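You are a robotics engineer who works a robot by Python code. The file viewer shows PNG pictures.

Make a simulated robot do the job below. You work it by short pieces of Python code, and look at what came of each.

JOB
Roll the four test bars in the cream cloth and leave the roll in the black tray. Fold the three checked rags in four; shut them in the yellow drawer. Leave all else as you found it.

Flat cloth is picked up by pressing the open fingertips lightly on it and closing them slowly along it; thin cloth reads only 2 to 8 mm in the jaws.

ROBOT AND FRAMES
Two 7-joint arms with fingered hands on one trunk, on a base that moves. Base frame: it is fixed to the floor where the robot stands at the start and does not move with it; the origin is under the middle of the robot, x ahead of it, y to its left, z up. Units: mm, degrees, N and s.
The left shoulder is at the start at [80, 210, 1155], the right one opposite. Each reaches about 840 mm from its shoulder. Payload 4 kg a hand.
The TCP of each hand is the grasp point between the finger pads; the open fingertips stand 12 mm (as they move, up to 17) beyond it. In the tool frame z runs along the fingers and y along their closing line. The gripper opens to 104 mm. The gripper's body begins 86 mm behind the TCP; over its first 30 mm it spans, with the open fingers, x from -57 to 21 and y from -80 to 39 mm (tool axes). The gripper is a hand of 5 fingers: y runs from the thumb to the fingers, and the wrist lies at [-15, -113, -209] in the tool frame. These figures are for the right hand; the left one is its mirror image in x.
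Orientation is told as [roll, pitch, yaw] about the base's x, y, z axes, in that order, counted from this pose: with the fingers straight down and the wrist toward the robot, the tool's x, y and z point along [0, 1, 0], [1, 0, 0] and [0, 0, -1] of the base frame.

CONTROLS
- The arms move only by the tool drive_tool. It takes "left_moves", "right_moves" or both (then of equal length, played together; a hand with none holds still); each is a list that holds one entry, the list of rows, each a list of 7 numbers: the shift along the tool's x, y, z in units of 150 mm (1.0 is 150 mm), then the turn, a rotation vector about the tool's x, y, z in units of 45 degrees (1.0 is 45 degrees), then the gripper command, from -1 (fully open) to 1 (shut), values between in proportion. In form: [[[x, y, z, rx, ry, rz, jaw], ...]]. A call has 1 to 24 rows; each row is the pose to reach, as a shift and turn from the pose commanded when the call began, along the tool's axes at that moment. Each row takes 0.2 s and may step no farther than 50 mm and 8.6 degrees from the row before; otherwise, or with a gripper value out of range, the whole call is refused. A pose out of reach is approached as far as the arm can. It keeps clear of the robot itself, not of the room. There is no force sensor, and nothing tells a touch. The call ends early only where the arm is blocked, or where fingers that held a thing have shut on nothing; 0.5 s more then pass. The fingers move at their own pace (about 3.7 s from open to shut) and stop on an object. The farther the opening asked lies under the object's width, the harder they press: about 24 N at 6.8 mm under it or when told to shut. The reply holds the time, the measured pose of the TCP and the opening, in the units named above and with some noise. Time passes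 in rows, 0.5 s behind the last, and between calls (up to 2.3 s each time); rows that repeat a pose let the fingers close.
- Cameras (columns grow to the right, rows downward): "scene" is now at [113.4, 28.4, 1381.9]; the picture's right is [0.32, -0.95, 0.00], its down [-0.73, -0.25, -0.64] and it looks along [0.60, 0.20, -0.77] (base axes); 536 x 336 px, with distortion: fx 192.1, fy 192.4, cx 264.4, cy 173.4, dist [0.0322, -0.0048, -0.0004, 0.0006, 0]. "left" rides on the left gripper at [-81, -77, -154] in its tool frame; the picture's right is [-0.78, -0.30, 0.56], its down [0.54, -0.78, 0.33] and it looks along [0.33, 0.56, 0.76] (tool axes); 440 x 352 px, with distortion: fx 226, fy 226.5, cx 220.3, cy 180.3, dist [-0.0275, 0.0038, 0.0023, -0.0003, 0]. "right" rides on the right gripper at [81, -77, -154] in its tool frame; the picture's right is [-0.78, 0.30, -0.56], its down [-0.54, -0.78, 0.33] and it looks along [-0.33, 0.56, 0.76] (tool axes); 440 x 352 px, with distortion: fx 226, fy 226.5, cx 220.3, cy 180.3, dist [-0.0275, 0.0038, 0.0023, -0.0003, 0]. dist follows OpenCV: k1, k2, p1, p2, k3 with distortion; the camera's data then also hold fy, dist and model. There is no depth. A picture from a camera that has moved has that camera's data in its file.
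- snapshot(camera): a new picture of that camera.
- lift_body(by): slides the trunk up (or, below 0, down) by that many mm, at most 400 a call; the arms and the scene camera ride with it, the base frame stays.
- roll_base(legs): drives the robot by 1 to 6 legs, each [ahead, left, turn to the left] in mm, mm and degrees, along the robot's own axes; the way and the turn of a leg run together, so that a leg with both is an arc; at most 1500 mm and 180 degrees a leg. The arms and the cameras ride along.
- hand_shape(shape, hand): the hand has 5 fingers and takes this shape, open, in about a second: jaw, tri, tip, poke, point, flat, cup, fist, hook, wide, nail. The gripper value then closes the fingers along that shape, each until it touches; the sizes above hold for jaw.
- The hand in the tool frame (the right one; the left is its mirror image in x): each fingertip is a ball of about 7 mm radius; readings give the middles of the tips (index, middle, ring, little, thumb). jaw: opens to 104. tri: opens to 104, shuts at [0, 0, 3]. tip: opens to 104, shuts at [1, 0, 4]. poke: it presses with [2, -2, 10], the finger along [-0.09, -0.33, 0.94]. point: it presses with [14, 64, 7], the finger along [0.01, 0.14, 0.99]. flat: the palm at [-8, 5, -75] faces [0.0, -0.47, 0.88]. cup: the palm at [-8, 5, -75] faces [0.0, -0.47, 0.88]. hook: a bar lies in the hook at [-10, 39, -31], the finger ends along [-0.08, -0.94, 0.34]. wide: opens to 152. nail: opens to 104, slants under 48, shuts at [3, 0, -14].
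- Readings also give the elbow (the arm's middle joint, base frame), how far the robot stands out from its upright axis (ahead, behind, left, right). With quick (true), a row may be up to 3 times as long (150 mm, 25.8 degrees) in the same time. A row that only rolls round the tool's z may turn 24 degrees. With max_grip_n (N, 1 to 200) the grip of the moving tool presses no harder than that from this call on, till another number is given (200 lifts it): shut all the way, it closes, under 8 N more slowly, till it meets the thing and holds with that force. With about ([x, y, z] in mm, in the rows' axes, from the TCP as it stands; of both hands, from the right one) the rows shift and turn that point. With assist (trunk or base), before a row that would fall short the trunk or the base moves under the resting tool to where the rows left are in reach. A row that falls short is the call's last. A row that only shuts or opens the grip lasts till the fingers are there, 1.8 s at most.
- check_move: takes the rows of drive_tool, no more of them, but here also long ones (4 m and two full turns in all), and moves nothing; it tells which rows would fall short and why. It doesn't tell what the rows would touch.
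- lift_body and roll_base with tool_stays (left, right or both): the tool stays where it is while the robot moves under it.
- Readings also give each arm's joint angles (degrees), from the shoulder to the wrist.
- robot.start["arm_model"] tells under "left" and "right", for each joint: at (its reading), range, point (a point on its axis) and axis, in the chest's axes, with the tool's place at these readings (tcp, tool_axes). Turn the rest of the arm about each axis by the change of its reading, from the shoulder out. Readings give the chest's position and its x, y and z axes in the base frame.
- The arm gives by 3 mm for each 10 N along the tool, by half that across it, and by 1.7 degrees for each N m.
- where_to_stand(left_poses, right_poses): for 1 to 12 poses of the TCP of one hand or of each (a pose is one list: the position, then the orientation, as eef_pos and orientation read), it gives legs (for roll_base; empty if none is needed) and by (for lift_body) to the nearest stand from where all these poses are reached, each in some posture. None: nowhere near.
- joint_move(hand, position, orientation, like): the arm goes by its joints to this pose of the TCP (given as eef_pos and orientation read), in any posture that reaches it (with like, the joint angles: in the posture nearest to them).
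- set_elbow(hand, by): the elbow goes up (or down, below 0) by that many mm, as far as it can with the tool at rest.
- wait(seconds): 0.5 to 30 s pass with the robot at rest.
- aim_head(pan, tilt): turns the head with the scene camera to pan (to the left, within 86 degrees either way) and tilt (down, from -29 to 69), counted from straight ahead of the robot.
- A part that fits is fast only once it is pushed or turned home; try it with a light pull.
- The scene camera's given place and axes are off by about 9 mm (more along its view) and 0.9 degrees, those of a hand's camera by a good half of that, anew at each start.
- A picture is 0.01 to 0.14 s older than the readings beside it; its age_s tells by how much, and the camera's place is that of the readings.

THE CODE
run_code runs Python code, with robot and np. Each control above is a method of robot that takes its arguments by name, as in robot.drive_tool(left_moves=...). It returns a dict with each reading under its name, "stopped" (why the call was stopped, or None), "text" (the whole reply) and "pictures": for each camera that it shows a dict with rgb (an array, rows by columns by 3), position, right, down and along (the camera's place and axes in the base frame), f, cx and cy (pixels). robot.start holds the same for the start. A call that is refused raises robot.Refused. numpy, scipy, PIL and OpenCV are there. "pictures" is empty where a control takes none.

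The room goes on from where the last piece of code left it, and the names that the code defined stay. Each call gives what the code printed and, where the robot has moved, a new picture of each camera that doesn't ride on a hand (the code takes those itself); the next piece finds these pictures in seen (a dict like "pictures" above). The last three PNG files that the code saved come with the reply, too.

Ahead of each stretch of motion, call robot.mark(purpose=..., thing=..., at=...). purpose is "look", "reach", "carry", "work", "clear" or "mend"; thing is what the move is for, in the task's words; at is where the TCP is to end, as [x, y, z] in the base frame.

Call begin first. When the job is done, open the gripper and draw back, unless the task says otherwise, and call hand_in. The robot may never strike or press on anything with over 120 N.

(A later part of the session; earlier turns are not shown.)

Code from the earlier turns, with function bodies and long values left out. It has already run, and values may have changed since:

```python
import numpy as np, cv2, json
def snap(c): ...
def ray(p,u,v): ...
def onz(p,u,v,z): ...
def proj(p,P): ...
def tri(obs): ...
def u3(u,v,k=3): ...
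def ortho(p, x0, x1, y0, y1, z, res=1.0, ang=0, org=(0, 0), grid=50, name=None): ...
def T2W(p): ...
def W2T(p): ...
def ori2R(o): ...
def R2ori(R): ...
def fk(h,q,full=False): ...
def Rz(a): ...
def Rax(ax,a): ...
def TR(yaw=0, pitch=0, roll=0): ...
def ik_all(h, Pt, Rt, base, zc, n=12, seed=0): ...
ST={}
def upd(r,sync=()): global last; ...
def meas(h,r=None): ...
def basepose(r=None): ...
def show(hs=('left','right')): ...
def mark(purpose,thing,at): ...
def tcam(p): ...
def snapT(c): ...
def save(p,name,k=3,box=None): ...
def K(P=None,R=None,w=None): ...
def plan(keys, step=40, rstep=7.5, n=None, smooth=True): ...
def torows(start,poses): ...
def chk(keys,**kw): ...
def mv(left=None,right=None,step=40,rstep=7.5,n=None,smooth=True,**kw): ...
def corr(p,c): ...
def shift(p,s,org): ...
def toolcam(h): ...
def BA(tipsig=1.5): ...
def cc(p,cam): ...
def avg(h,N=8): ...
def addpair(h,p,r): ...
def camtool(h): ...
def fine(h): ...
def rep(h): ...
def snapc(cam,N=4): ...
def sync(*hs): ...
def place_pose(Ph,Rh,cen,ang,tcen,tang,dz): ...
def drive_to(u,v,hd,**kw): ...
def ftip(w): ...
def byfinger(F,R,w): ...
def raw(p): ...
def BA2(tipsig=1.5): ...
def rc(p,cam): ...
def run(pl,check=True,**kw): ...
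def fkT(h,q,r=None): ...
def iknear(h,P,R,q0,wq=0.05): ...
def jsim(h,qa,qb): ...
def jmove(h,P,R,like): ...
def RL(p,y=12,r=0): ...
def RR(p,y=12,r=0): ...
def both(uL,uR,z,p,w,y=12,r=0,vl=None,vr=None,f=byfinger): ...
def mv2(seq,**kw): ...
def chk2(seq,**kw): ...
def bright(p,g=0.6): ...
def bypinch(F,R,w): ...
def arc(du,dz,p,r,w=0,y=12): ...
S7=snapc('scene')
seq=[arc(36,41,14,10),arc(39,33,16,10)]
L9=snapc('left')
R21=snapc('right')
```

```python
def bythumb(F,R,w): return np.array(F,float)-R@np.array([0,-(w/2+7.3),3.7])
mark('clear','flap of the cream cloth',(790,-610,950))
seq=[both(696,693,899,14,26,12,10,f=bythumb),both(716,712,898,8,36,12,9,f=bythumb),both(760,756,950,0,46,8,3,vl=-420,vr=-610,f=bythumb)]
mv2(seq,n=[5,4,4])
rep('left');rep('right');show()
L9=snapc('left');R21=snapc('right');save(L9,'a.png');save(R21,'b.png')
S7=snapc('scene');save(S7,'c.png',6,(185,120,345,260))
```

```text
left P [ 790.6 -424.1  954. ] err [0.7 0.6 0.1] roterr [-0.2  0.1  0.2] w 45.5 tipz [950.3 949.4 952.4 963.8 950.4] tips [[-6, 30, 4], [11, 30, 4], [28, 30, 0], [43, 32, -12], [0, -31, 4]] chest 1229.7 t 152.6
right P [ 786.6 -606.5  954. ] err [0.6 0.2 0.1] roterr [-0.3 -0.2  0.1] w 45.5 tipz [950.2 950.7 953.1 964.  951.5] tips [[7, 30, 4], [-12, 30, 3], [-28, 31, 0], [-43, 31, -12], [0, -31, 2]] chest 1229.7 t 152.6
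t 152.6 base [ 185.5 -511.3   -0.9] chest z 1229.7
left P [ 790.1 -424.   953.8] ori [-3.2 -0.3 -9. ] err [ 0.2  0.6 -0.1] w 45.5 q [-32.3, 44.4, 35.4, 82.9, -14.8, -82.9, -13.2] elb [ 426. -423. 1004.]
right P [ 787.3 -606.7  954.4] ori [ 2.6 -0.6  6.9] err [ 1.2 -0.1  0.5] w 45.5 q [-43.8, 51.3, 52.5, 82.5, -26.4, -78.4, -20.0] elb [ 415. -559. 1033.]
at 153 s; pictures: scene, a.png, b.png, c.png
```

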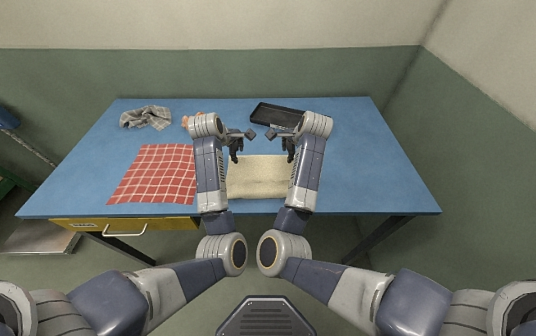

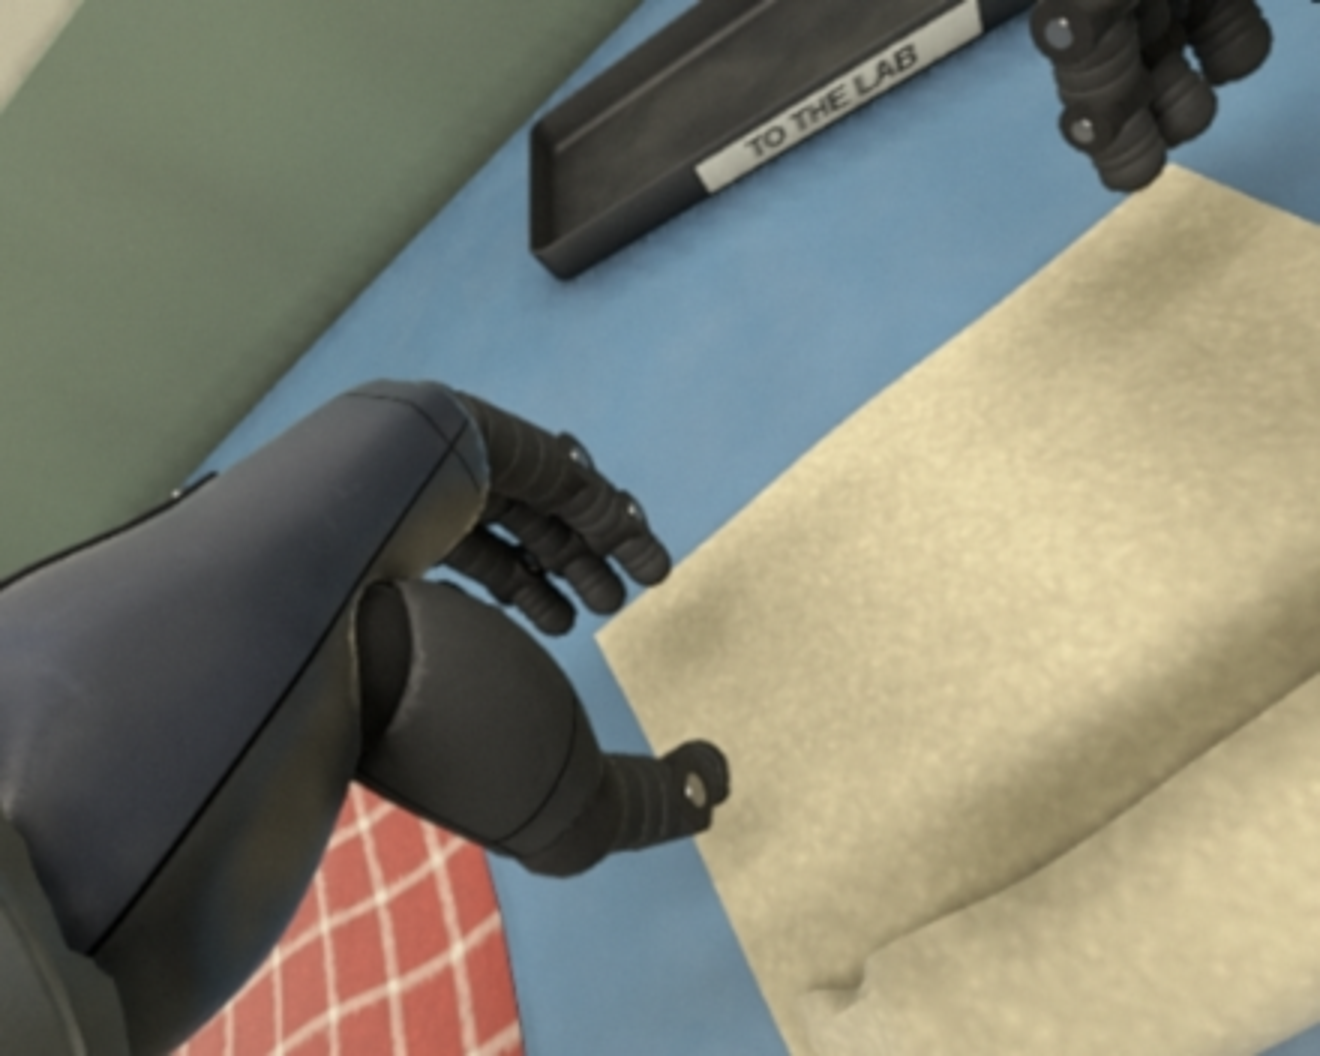

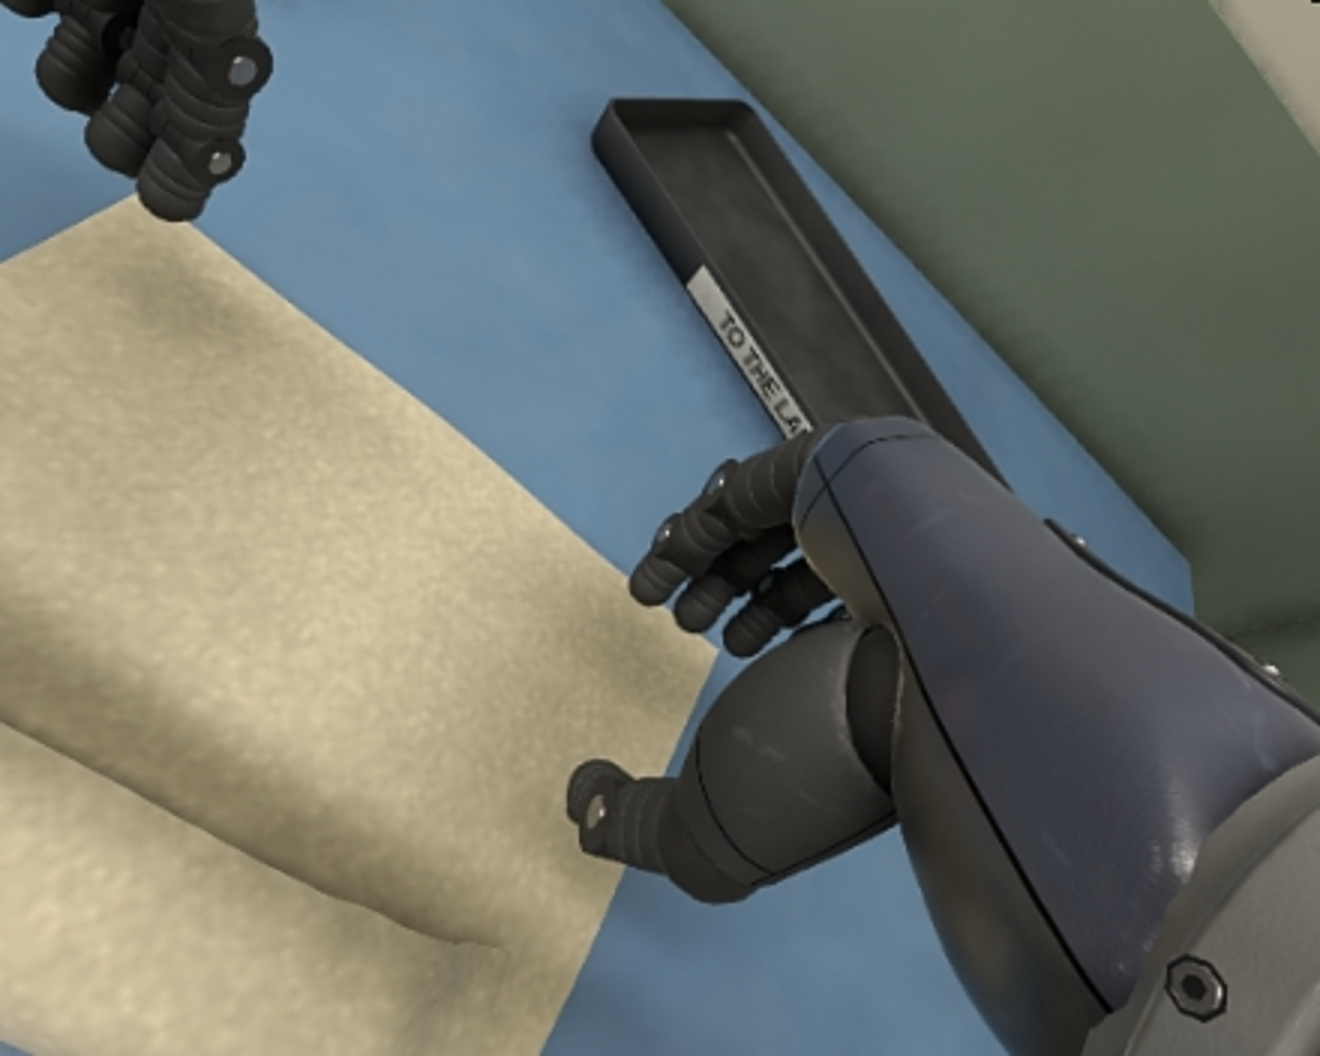

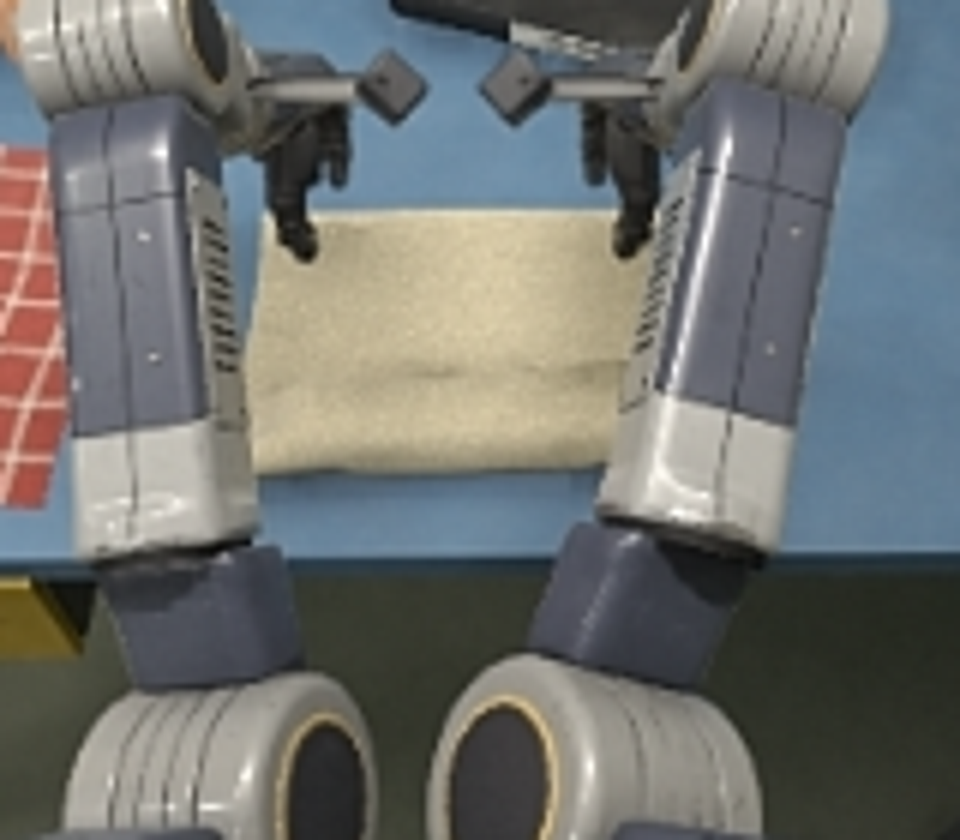

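```python
print([onz(L9,*u3(*uv),860.5).round(1) for uv in [(594,635),(750,507),(1100,218)]],[onz(R21,*u3(*uv),860.5).round(1) for uv in [(719,652),(560,528),(220,244)]])
print('hem',tri([(L9,*u3(1100,825)),(S7,185+330/6,120+372/6)]))
sync('left','right')
vL,vR=-420,-624
def bytcp(F,R,w): return np.array(F,float)
mark('reach','far edge of the cream cloth',(843,-624,869))
seq=[both(866,862,888,-1,34,5,0),both(869,865,865.2,-1,34,5,0)]
mv2(seq,step=[35,8])
rep('left');rep('right');show()
L9=snapc('left');R21=snapc('right');save(L9,'a.png');save(R21,'b.png')
```

```text
[array([ 875. , -367.9,  860.5]), array([ 874.2, -461.3,  860.5]), array([ 873.6, -640. ,  860.5])] [array([ 870.6, -670.8,  860.5]), array([ 870. , -575.6,  860.5]), array([ 876. , -400.3,  860.5])]
hem (array([ 700.9, -459.9,  911.1]), [26.0, 26.0])
left P [ 844.9 -417.8  872.5] err [ 0.1 -0.4  4. ] roterr [0.  0.  0.1] w 34.1 tipz [868.7 869.2 873.2 884.9 868.5] tips [[-6, 24, 4], [11, 24, 4], [27, 24, 0], [43, 27, -12], [0, -25, 4]] chest 1230.7 t 154.3
right P [ 840.4 -625.3  872.2] err [-0.3  0.3  3.7] roterr [ 0.4  0.1 -0.1] w 33.9 tipz [868.6 868.8 872.6 884.5 869.1] tips [[6, 24, 4], [-10, 24, 4], [-27, 25, 0], [-44, 27, -12], [0, -25, 3]] chest 1230.7 t 154.3
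t 154.3 base [ 185.5 -511.3   -0.9] chest z 1230.7
left P [ 844.2 -417.7  872.4] ori [ 0.  -1.  -6.1] err [-0.6 -0.3  3.9] w 34.1 q [-27.4, 44.9, 34.2, 62.2, -18.1, -63.1, -9.1] elb [ 438. -410. 1006.]
right P [ 840.9 -625.4  872.5] ori [ 0.4 -1.   3.7] err [0.3 0.2 4. ] w 33.9 q [-35.8, 50.5, 53.0, 62.1, -28.0, -59.8, -16.2] elb [ 435. -584. 1031.]
at 154 s; pictures: scene, a.png, b.png
```

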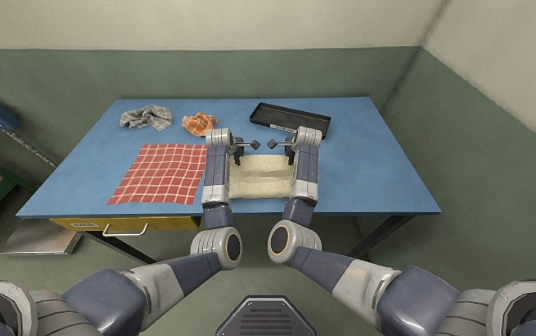

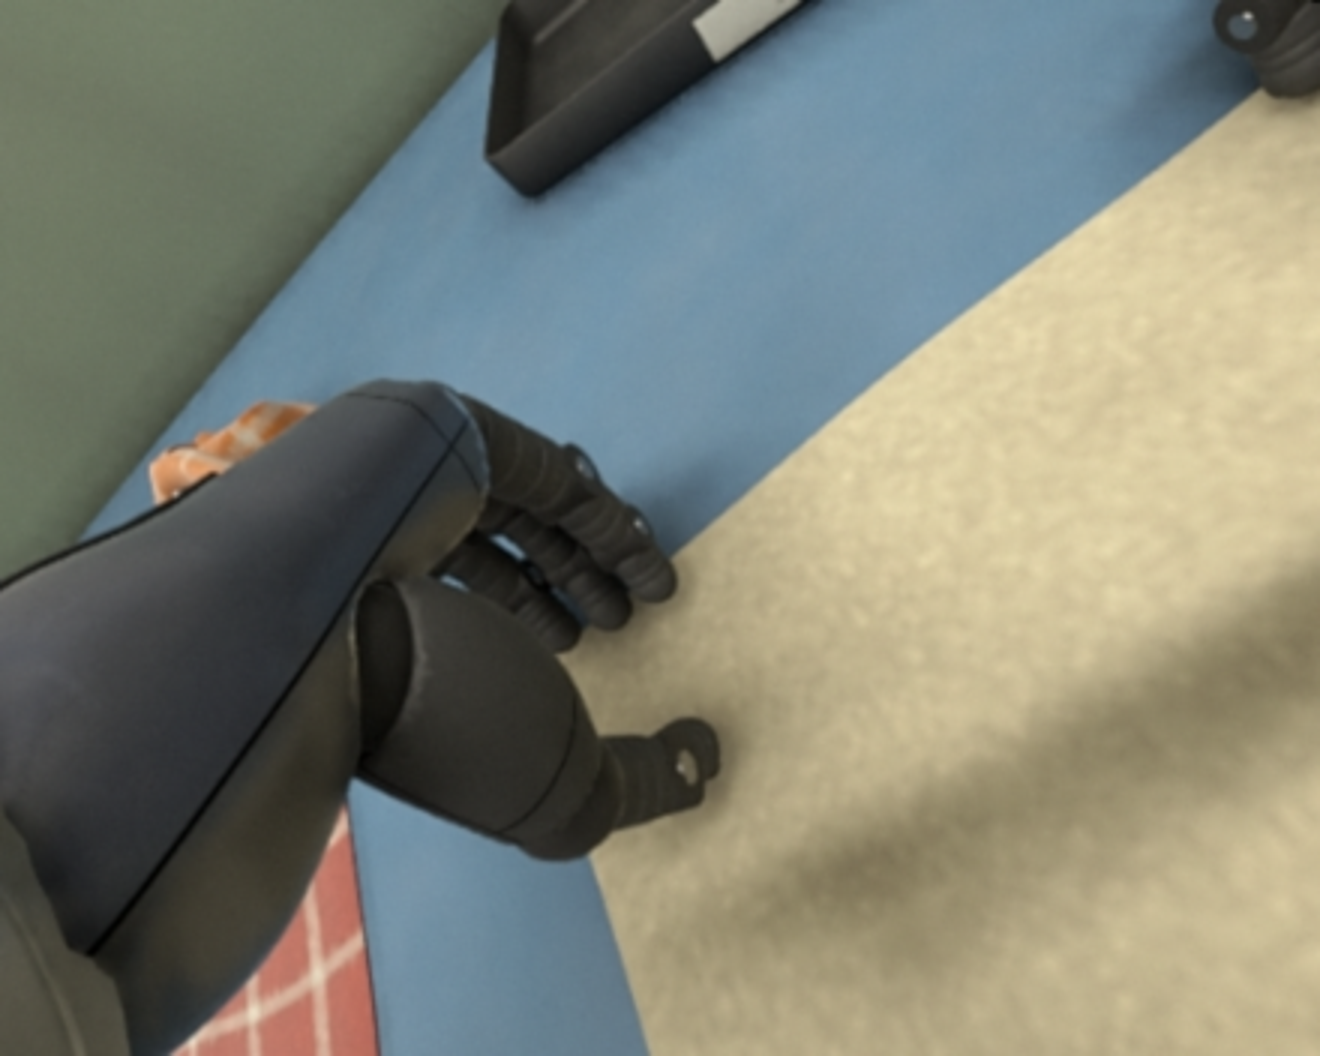

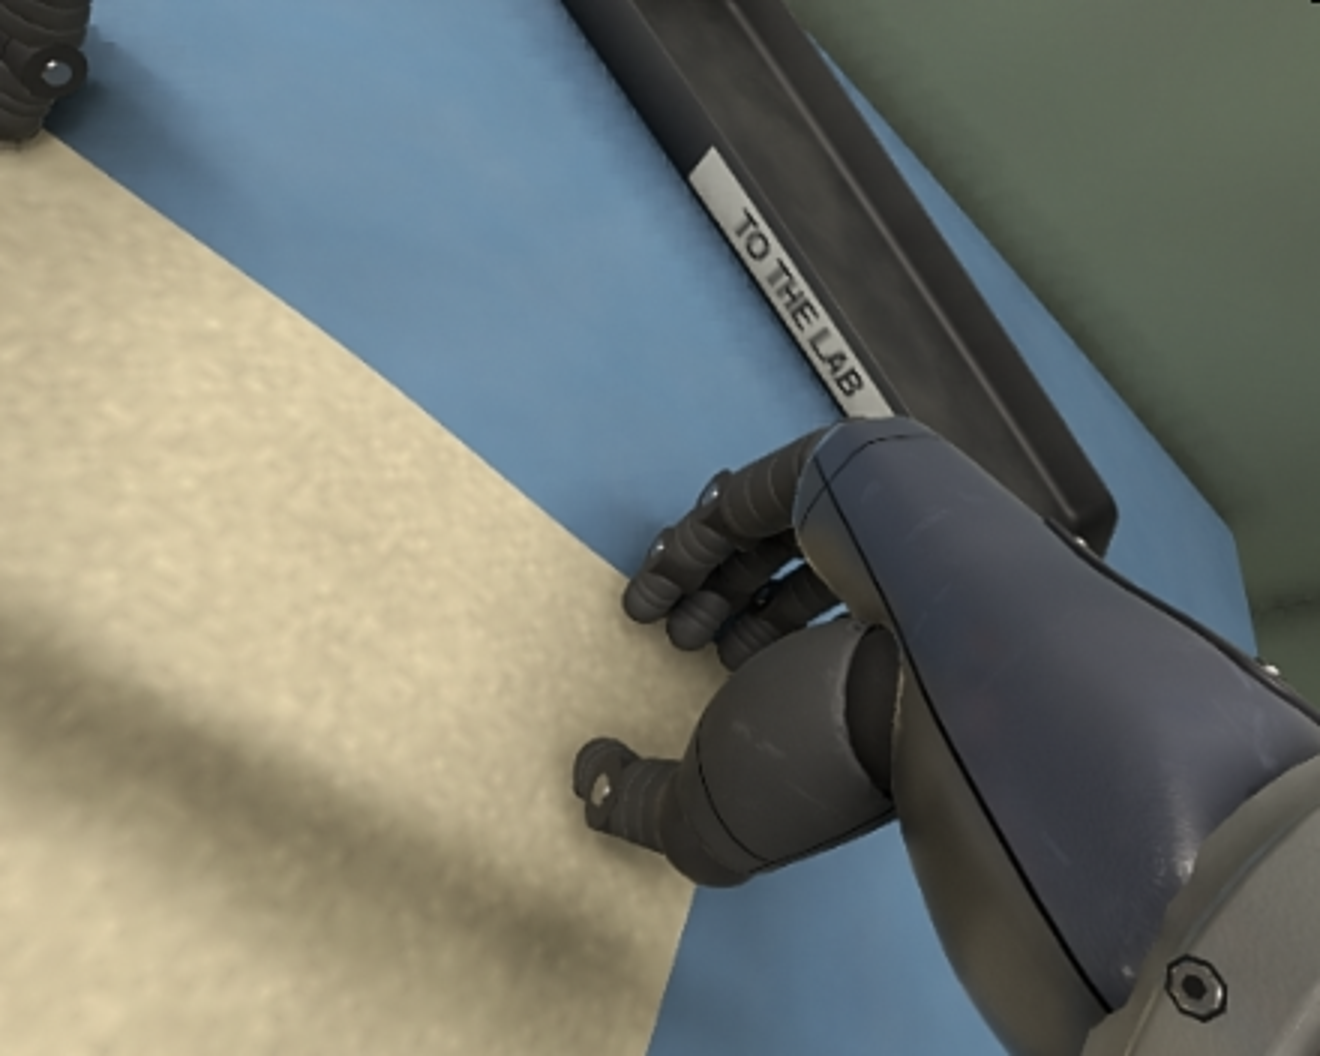

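```python
mark('work','far edge of the cream cloth',(841,-624,870))
PL0,PR0=ST['left'][0].copy(),ST['right'][0].copy()
up=np.array([0,0,1.5])
mv(left=[K(PL0+up,None,30),K(w=0),K()],right=[K(PR0+up,None,30),K(w=0),K()],n=[1,7,1],max_grip_n=15)
rep('left');rep('right')
L9=snapc('left');R21=snapc('right');save(L9,'a.png',6,(140,140,300,290));save(R21,'b.png',6,(140,140,300,290))
```

```text
left P [ 844.1 -417.6  872.1] err [-0.6 -0.2  2.1] roterr [-0.  -0.1  0.1] w 5.5 tipz [867.9 870.3 872.4 884.6 871.9] tips [[-6, 9, 4], [10, 5, 2], [27, 5, 0], [43, 6, -12], [-1, -4, 0]] chest 1230.5 t 156.9
right P [ 840.2 -625.   871.2] err [-0.5  0.6  1.2] roterr [0.4 0.  0. ] w 4.4 tipz [868.1 869.2 871.4 882.8 872.1] tips [[6, 7, 3], [-11, 6, 2], [-27, 5, 0], [-44, 6, -12], [0, -1, -1]] chest 1230.5 t 156.9
at 157 s; pictures: scene, a.png, b.png
```

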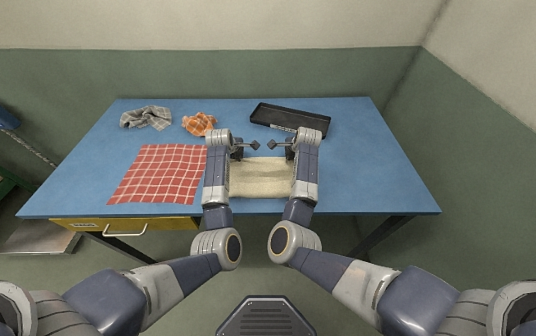

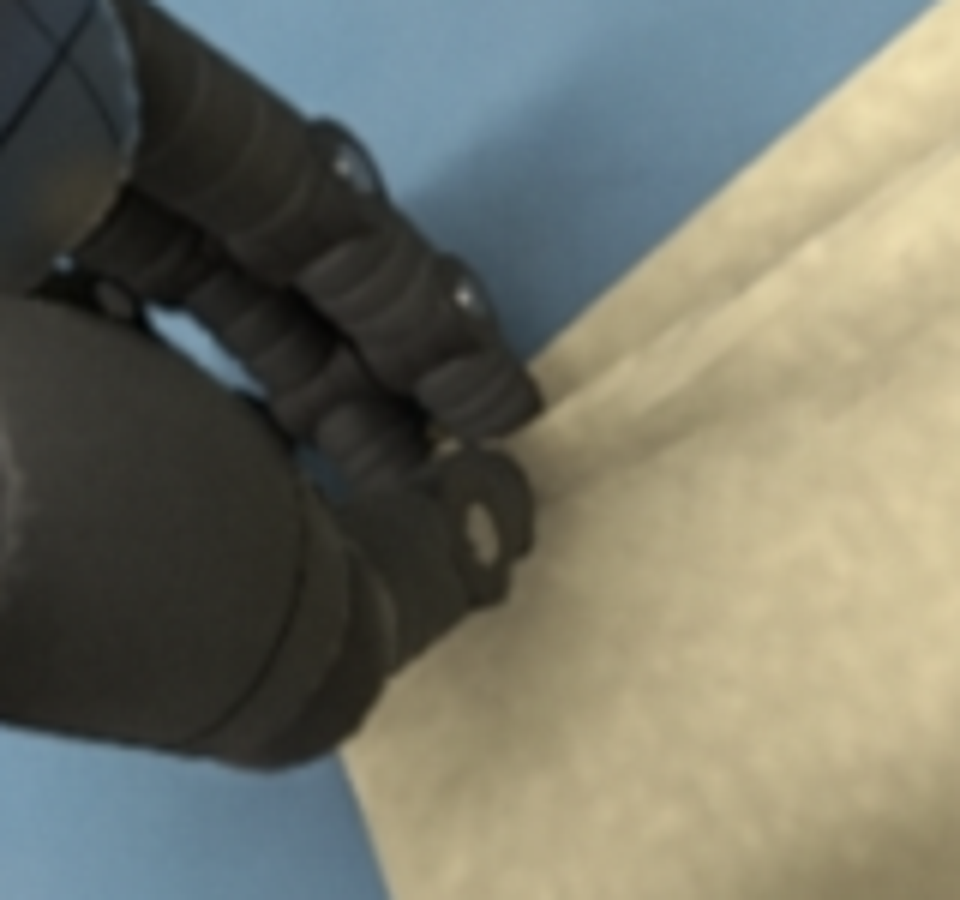

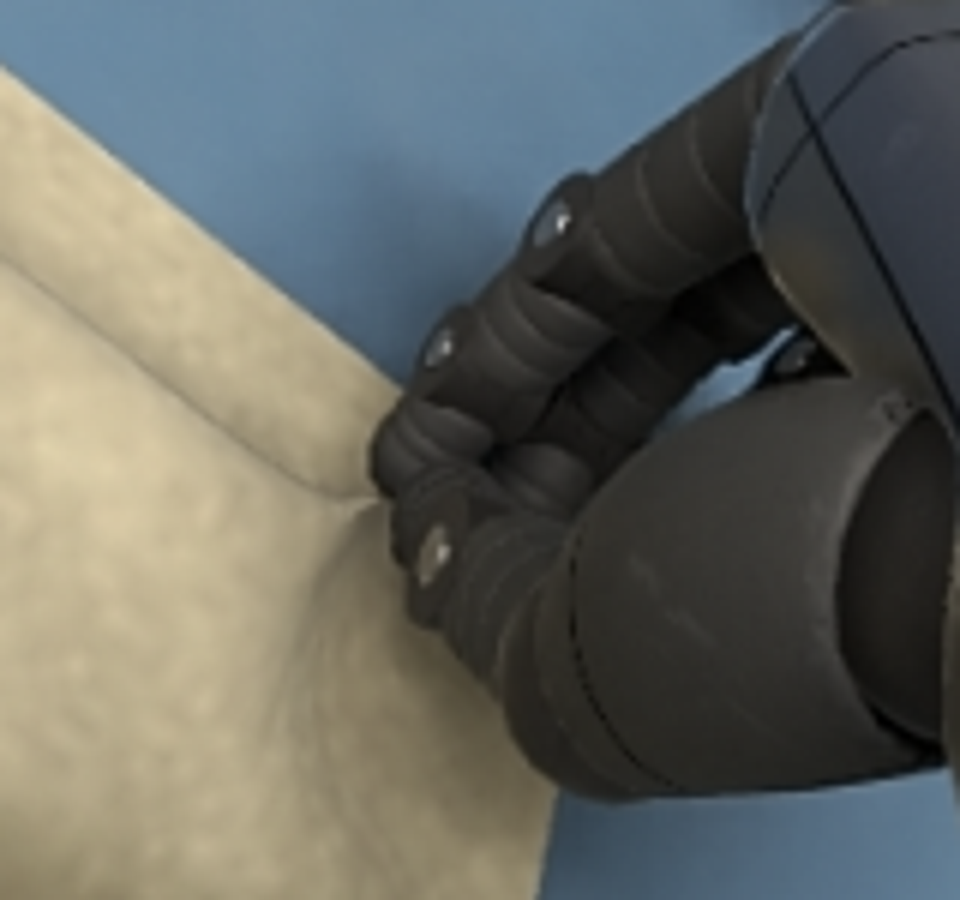

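```python
dd=np.array([-12,0,35.])
mv(left=[K(ST['left'][0]+dd)],right=[K(ST['right'][0]+dd)],n=[4])
rep('left');rep('right')
L9=snapc('left');R21=snapc('right');save(L9,'a.png');save(R21,'b.png')
```

```text
STOPPED: stopped in row 4 (right hand): the held thing left the tool; the commanded pose is now the measured one
[]
Traceback (most recent call last):
  File "code57", line 3, in <module>
    mv(left=[K(ST['left'][0]+dd)],right=[K(ST['right'][0]+dd)],n=[4])
    ~~^^^^^^^^^^^^^^^^^^^^^^^^^^^^^^^^^^^^^^^^^^^^^^^^^^^^^^^^^^^^^^^
  File "code9", line 57, in mv
    return run(plan(keys,step,rstep,n,smooth),**kw)
  File "code39", line 15, in run
    print([(k,r[k]) for k in odd]);raise RuntimeError('stopped')
                                   ^^^^^^^^^^^^^^^^^^^^^^^^^^^^^
RuntimeError: stopped
at 158 s; pictures: scene
```

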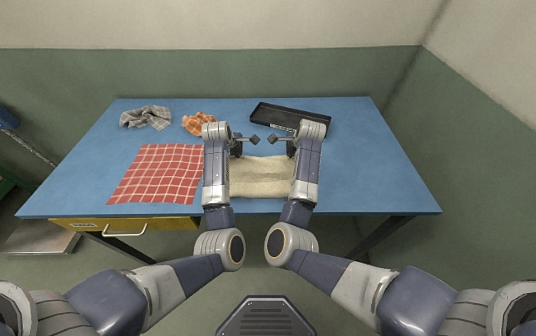

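```python
sync('left','right');rep('left');rep('right')
L9=snapc('left');R21=snapc('right');save(L9,'a.png');save(R21,'b.png')
```

```text
left P [ 832.4 -417.9  904.3] err [-0.  0.  0.] roterr [-0. -0.  0.] w 4.6 tipz [900.7 902.5 904.8 916.4 904.1] tips [[-6, 9, 4], [10, 5, 2], [27, 4, 0], [43, 5, -12], [-1, -4, 0]] chest 1229.0 t 158.5
right P [ 828.1 -625.6  904. ] err [-0. -0.  0.] roterr [ 0. -0. -0.] w 0.0 tipz [899.3 899.6 903.6 916.  902.8] tips [[6, 5, 5], [-12, 4, 4], [-28, 3, 0], [-43, 4, -12], [0, -3, 1]] chest 1229.0 t 158.5
at 158 s; pictures: a.png, b.png
```

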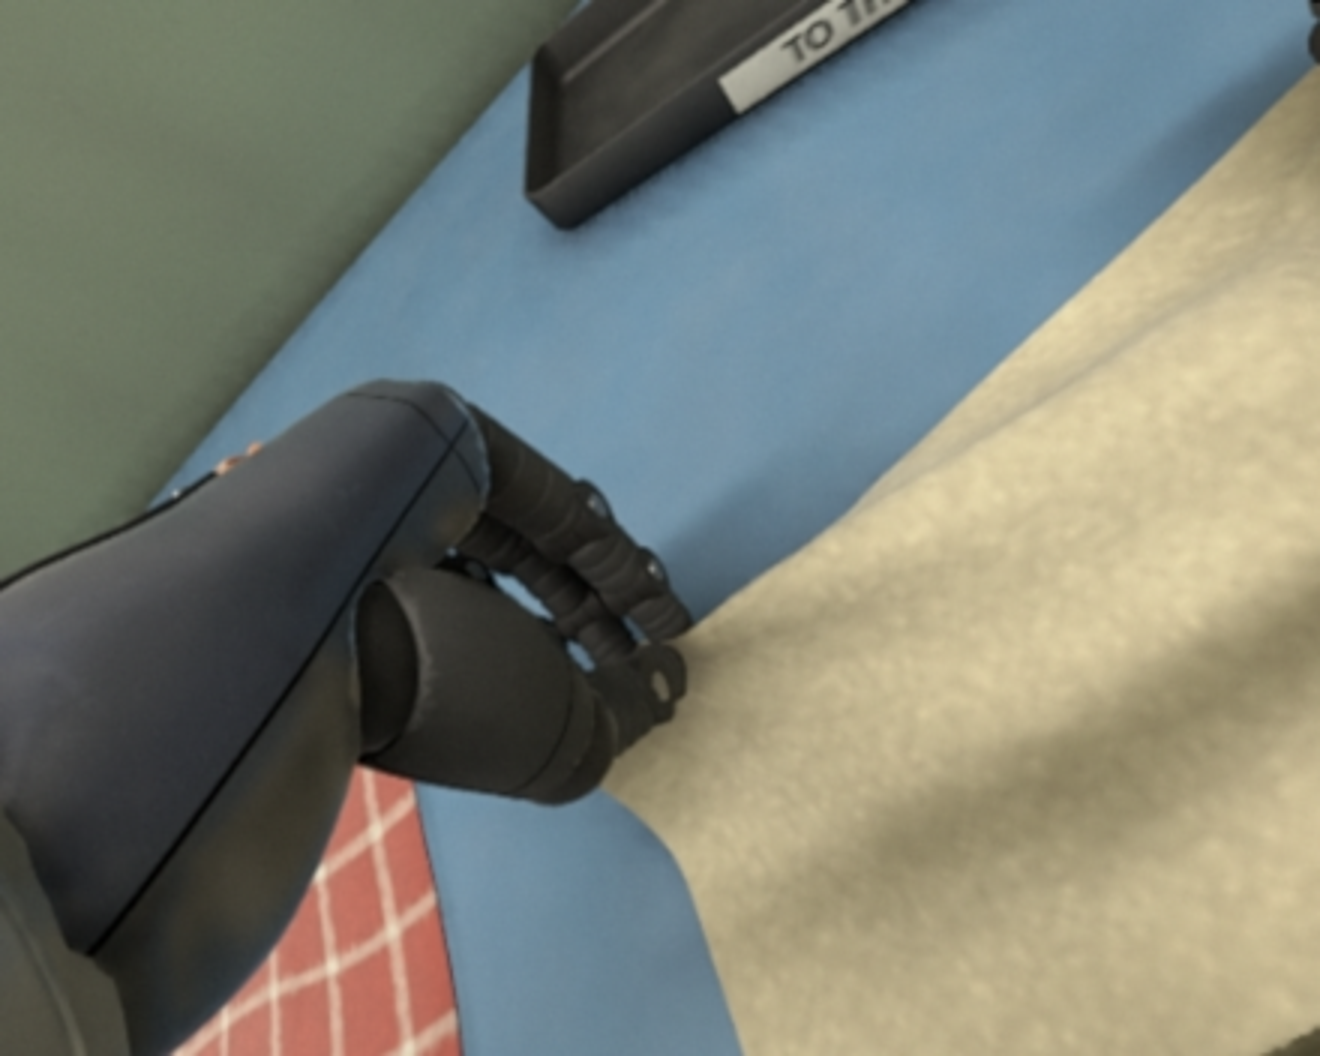

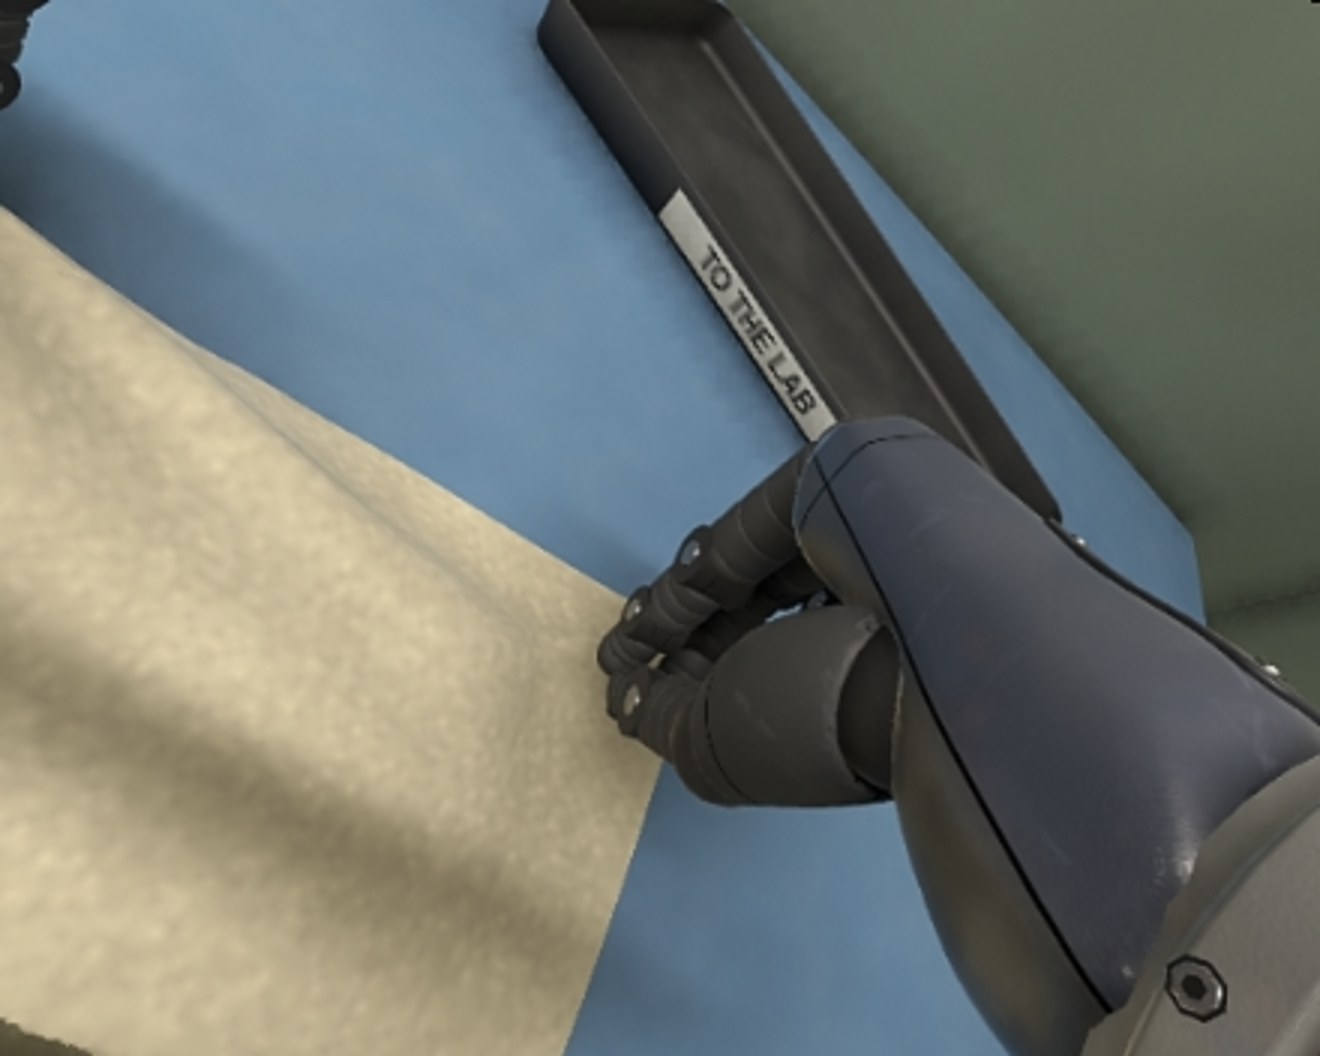

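```python
print([onz(R21,*u3(*uv),861).round(1) for uv in [(622,600),(480,515),(660,765),(563,1055)]])
def pitch_for(w): return float(np.interp(w,[0,8,20,36,56,80],[-5,-5,-3.5,-2.1,-1.3,-0.8]))
def pinch_keys(P,Rf,w0,z=869.7,hold=None):
    # Rf(pitch)->R ; slow close with the pitch that keeps thumb and fingers level
    ks=[];ws=list(np.arange(w0-4.5,2,-4.5))+[0]
    for w in ws:
        R=Rf(pitch_for(w));Q=np.array([P[0],P[1],z-0.6*(w<w0-4)])
        if hold=='thumb': Q[:2]-=R[:2,1]*(w0-w)/2
        if hold=='fingers': Q[:2]+=R[:2,1]*(w0-w)/2
        ks.append(K(Q,R,w))
    return ks+[K()]
mark('mend','far edge of the cream cloth, right pinch again',(822,-624,869))
e=onz(R21,*u3(622,600),861);uc=e[0]-8-33.3;print(uc)
mv(right=[K((uc,-624,890),RR(-1,5),52),K((uc,-624,869.3))],n=[9,3])
rep('right');R21=snapc('right');save(R21,'b.png')
```

```text
[array([ 871.4, -625.8,  861. ]), array([ 865.2, -568.1,  861. ]), array([ 827.9, -663.9,  861. ]), array([ 745. , -667.7,  861. ])]
830.0655654617905
right P [ 829.9 -623.5  872.5] err [-0.2  0.5  3.2] roterr [ 0.1  0.2 -0.1] w 49.7 tipz [869.3 869.4 871.7 885.1 868.1] tips [[6, 33, 4], [-11, 33, 4], [-28, 33, 1], [-43, 35, -12], [0, -33, 4]] chest 1229.2 t 162.0
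at 162 s; pictures: scene, b.png
```

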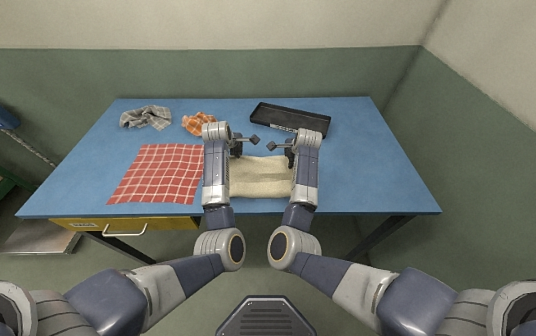

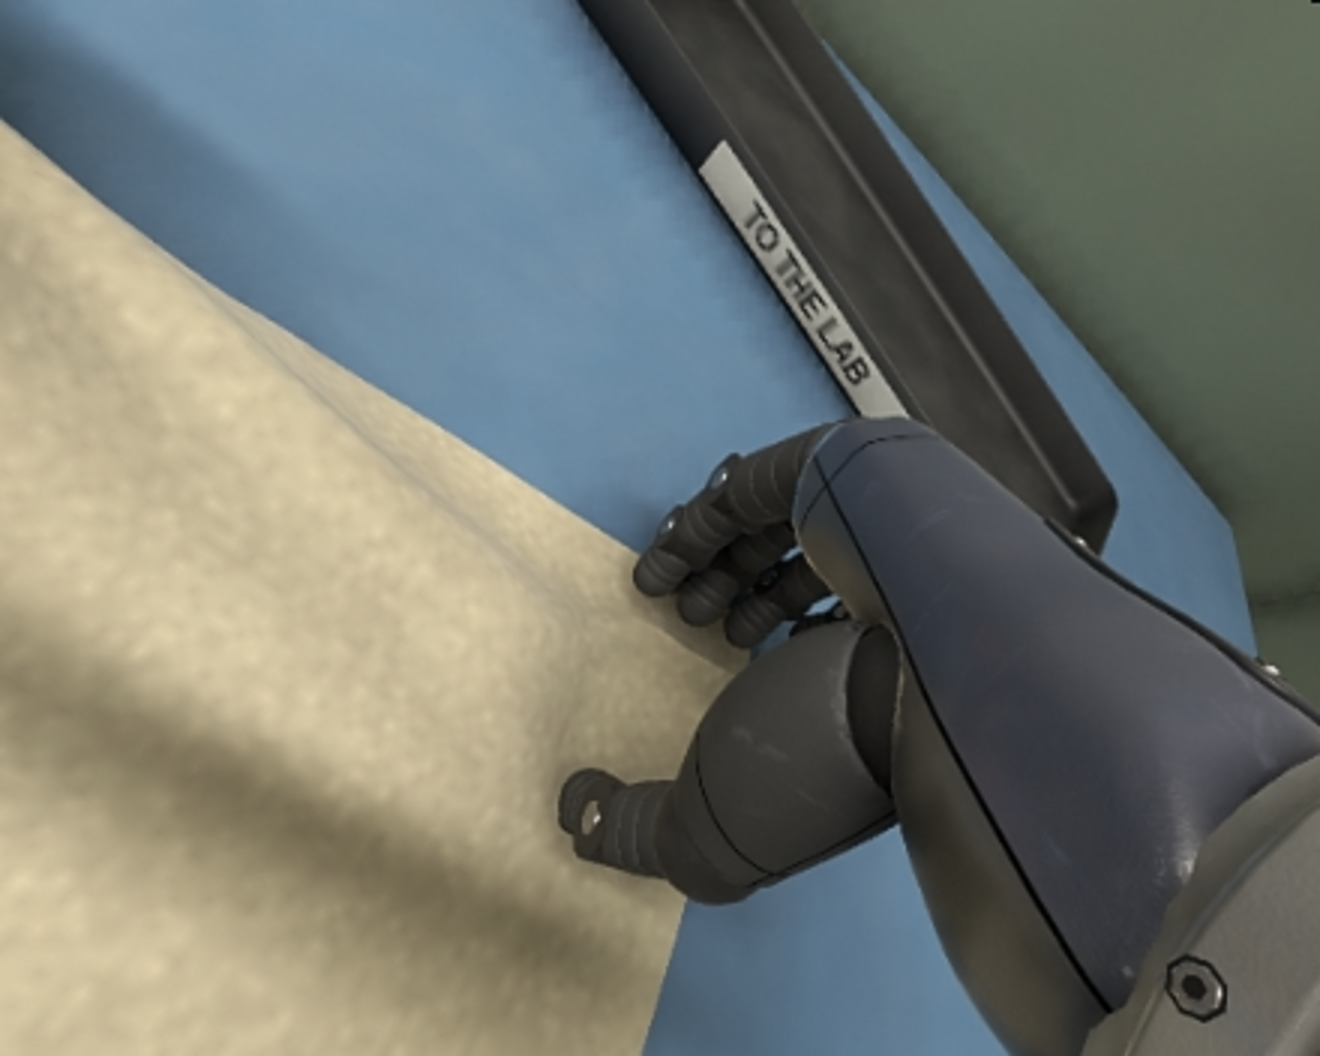

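```python
ks=pinch_keys((uc,-624),lambda p:RR(p,5),52,z=869.5)
mv(right=ks[:6],smooth=False,max_grip_n=12)
rep('right');R21=snapc('right');save(R21,'a.png',6,(140,140,300,290))
mv(right=ks[6:],smooth=False)
rep('right');R21=snapc('right');save(R21,'b.png',6,(140,140,300,290))
```

```text
right P [ 830.6 -623.6  871.1] err [0.5 0.4 2.2] roterr [-0.   0.1 -0.2] w 20.7 tipz [869.3 869.3 870.9 884.1 872. ] tips [[6, 15, 3], [-11, 17, 3], [-28, 14, 1], [-43, 17, -12], [1, -8, -1]] chest 1229.1 t 163.7
right P [ 830.1 -623.5  869.8] err [0.1 0.5 0.9] roterr [-0.2 -0.2  0.1] w 10.1 tipz [867.2 868.4 870.8 882.6 869.8] tips [[6, 11, 4], [-11, 11, 2], [-28, 10, 0], [-41, 12, -12], [2, -1, 0]] chest 1229.1 t 166.1
at 166 s; pictures: scene, a.png, b.png
```

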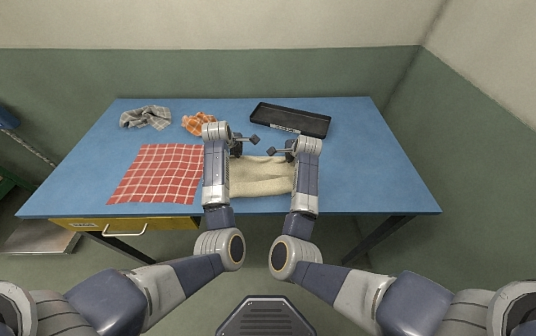

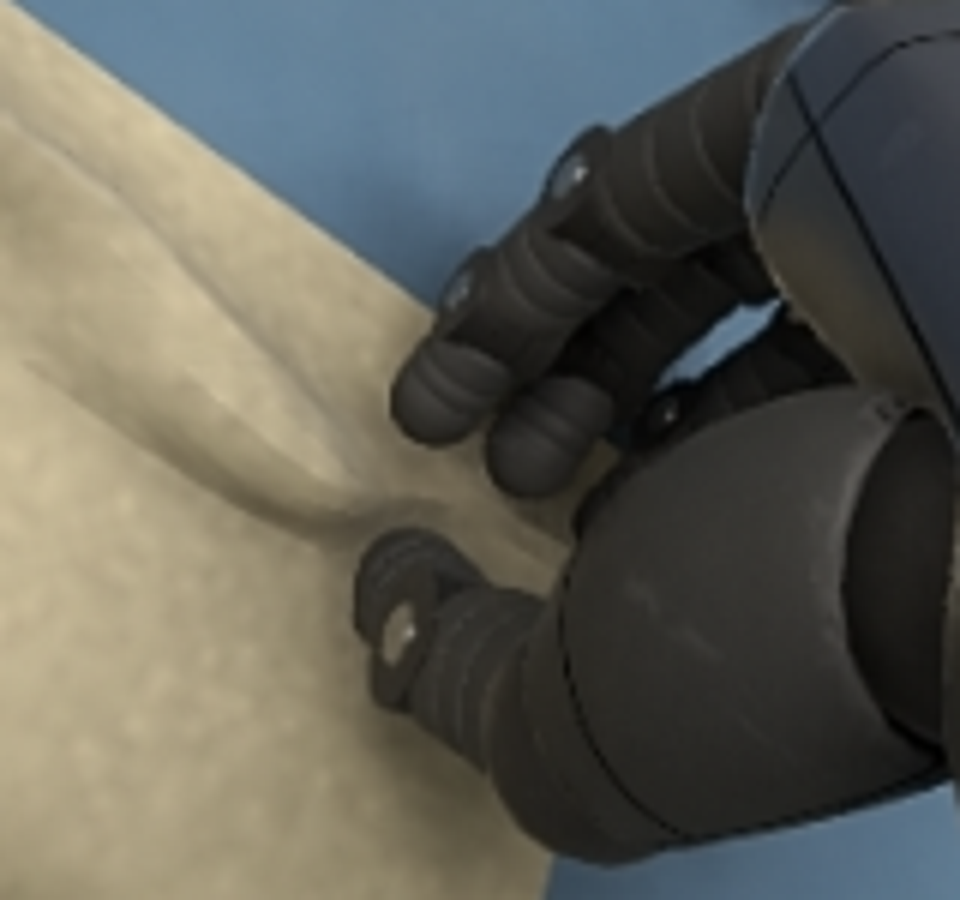

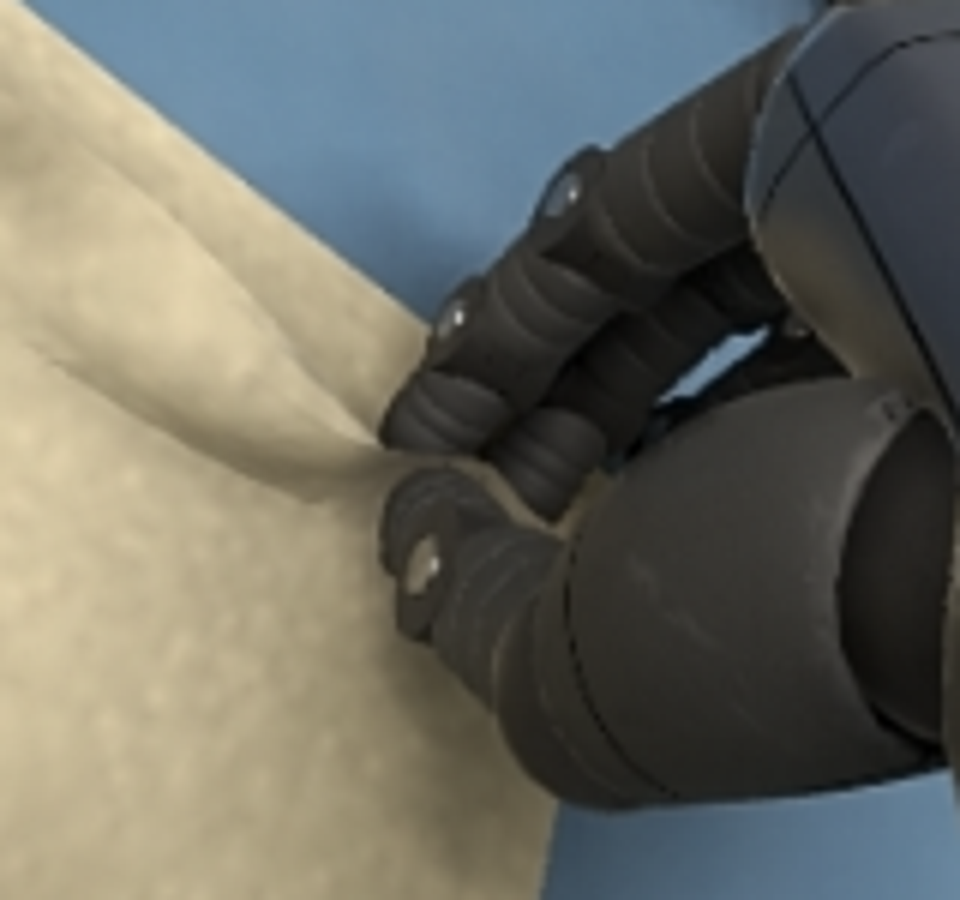

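```python
mark('work','roll the cream cloth over the test bars',(700,-624,975))
mv(right=[K((820,-624,897),RR(-3,5))],n=[3])
rep('right')
seq=[both(785,770,950,-8,0,5,0,f=bytcp),both(725,716,978,-14,0,5,0,f=bytcp)]
seq[0][0][0][2]+=8;seq[1][0][0][2]+=12
mv2(seq,step=16)
rep('left');rep('right');show()
L9=snapc('left');R21=snapc('right');save(L9,'a.png');save(R21,'b.png')
S7=snapc('scene');save(S7,'c.png',6,(185,100,345,260))
```

```text
right P [ 819.3 -623.7  897.4] err [-0.7  0.3  0.4] roterr [-0.  -0.2  0.1] w 6.2 tipz [894.5 895.9 898.1 909.8 897.4] tips [[6, 11, 4], [-10, 8, 2], [-27, 6, 0], [-43, 8, -12], [2, -1, 0]] chest 1229.0 t 167.1
left P [ 725.1 -419.6  990.4] err [0.1 0.4 0.4] roterr [ 0.  -0.2  0. ] w 4.2 tipz [ 989.   989.8  991.8 1003.3  989.9] tips [[-6, 9, 4], [10, 5, 2], [27, 4, 0], [43, 5, -12], [0, -3, 0]] chest 1229.2 t 169.6
right P [ 715.7 -623.5  978.1] err [-0.3  0.5  0.1] roterr [-0.1  0.2 -0.1] w 6.2 tipz [977.3 978.2 980.1 991.8 977.9] tips [[6, 11, 4], [-10, 8, 2], [-27, 6, 0], [-43, 8, -12], [2, -1, 0]] chest 1229.2 t 169.6
t 169.6 base [ 185.5 -511.3   -0.9] chest z 1229.2
left P [ 724.2 -419.5  990.3] ori [  0.  -14.2  -6.2] err [-0.8  0.5  0.3] w 4.2 q [-42.9, 27.6, 34.7, 109.4, -14.4, -79.8, -5.9] elb [ 349. -400.  956.]
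right P [ 715.7 -624.1  978.2] ori [ -0.1 -13.7   3.8] err [-0.3 -0.1  0.2] w 6.2 q [-59.7, 33.0, 56.3, 109.6, -20.1, -75.3, -14.3] elb [ 326. -585.  972.]
at 170 s; pictures: scene, a.png, b.png, c.png
```

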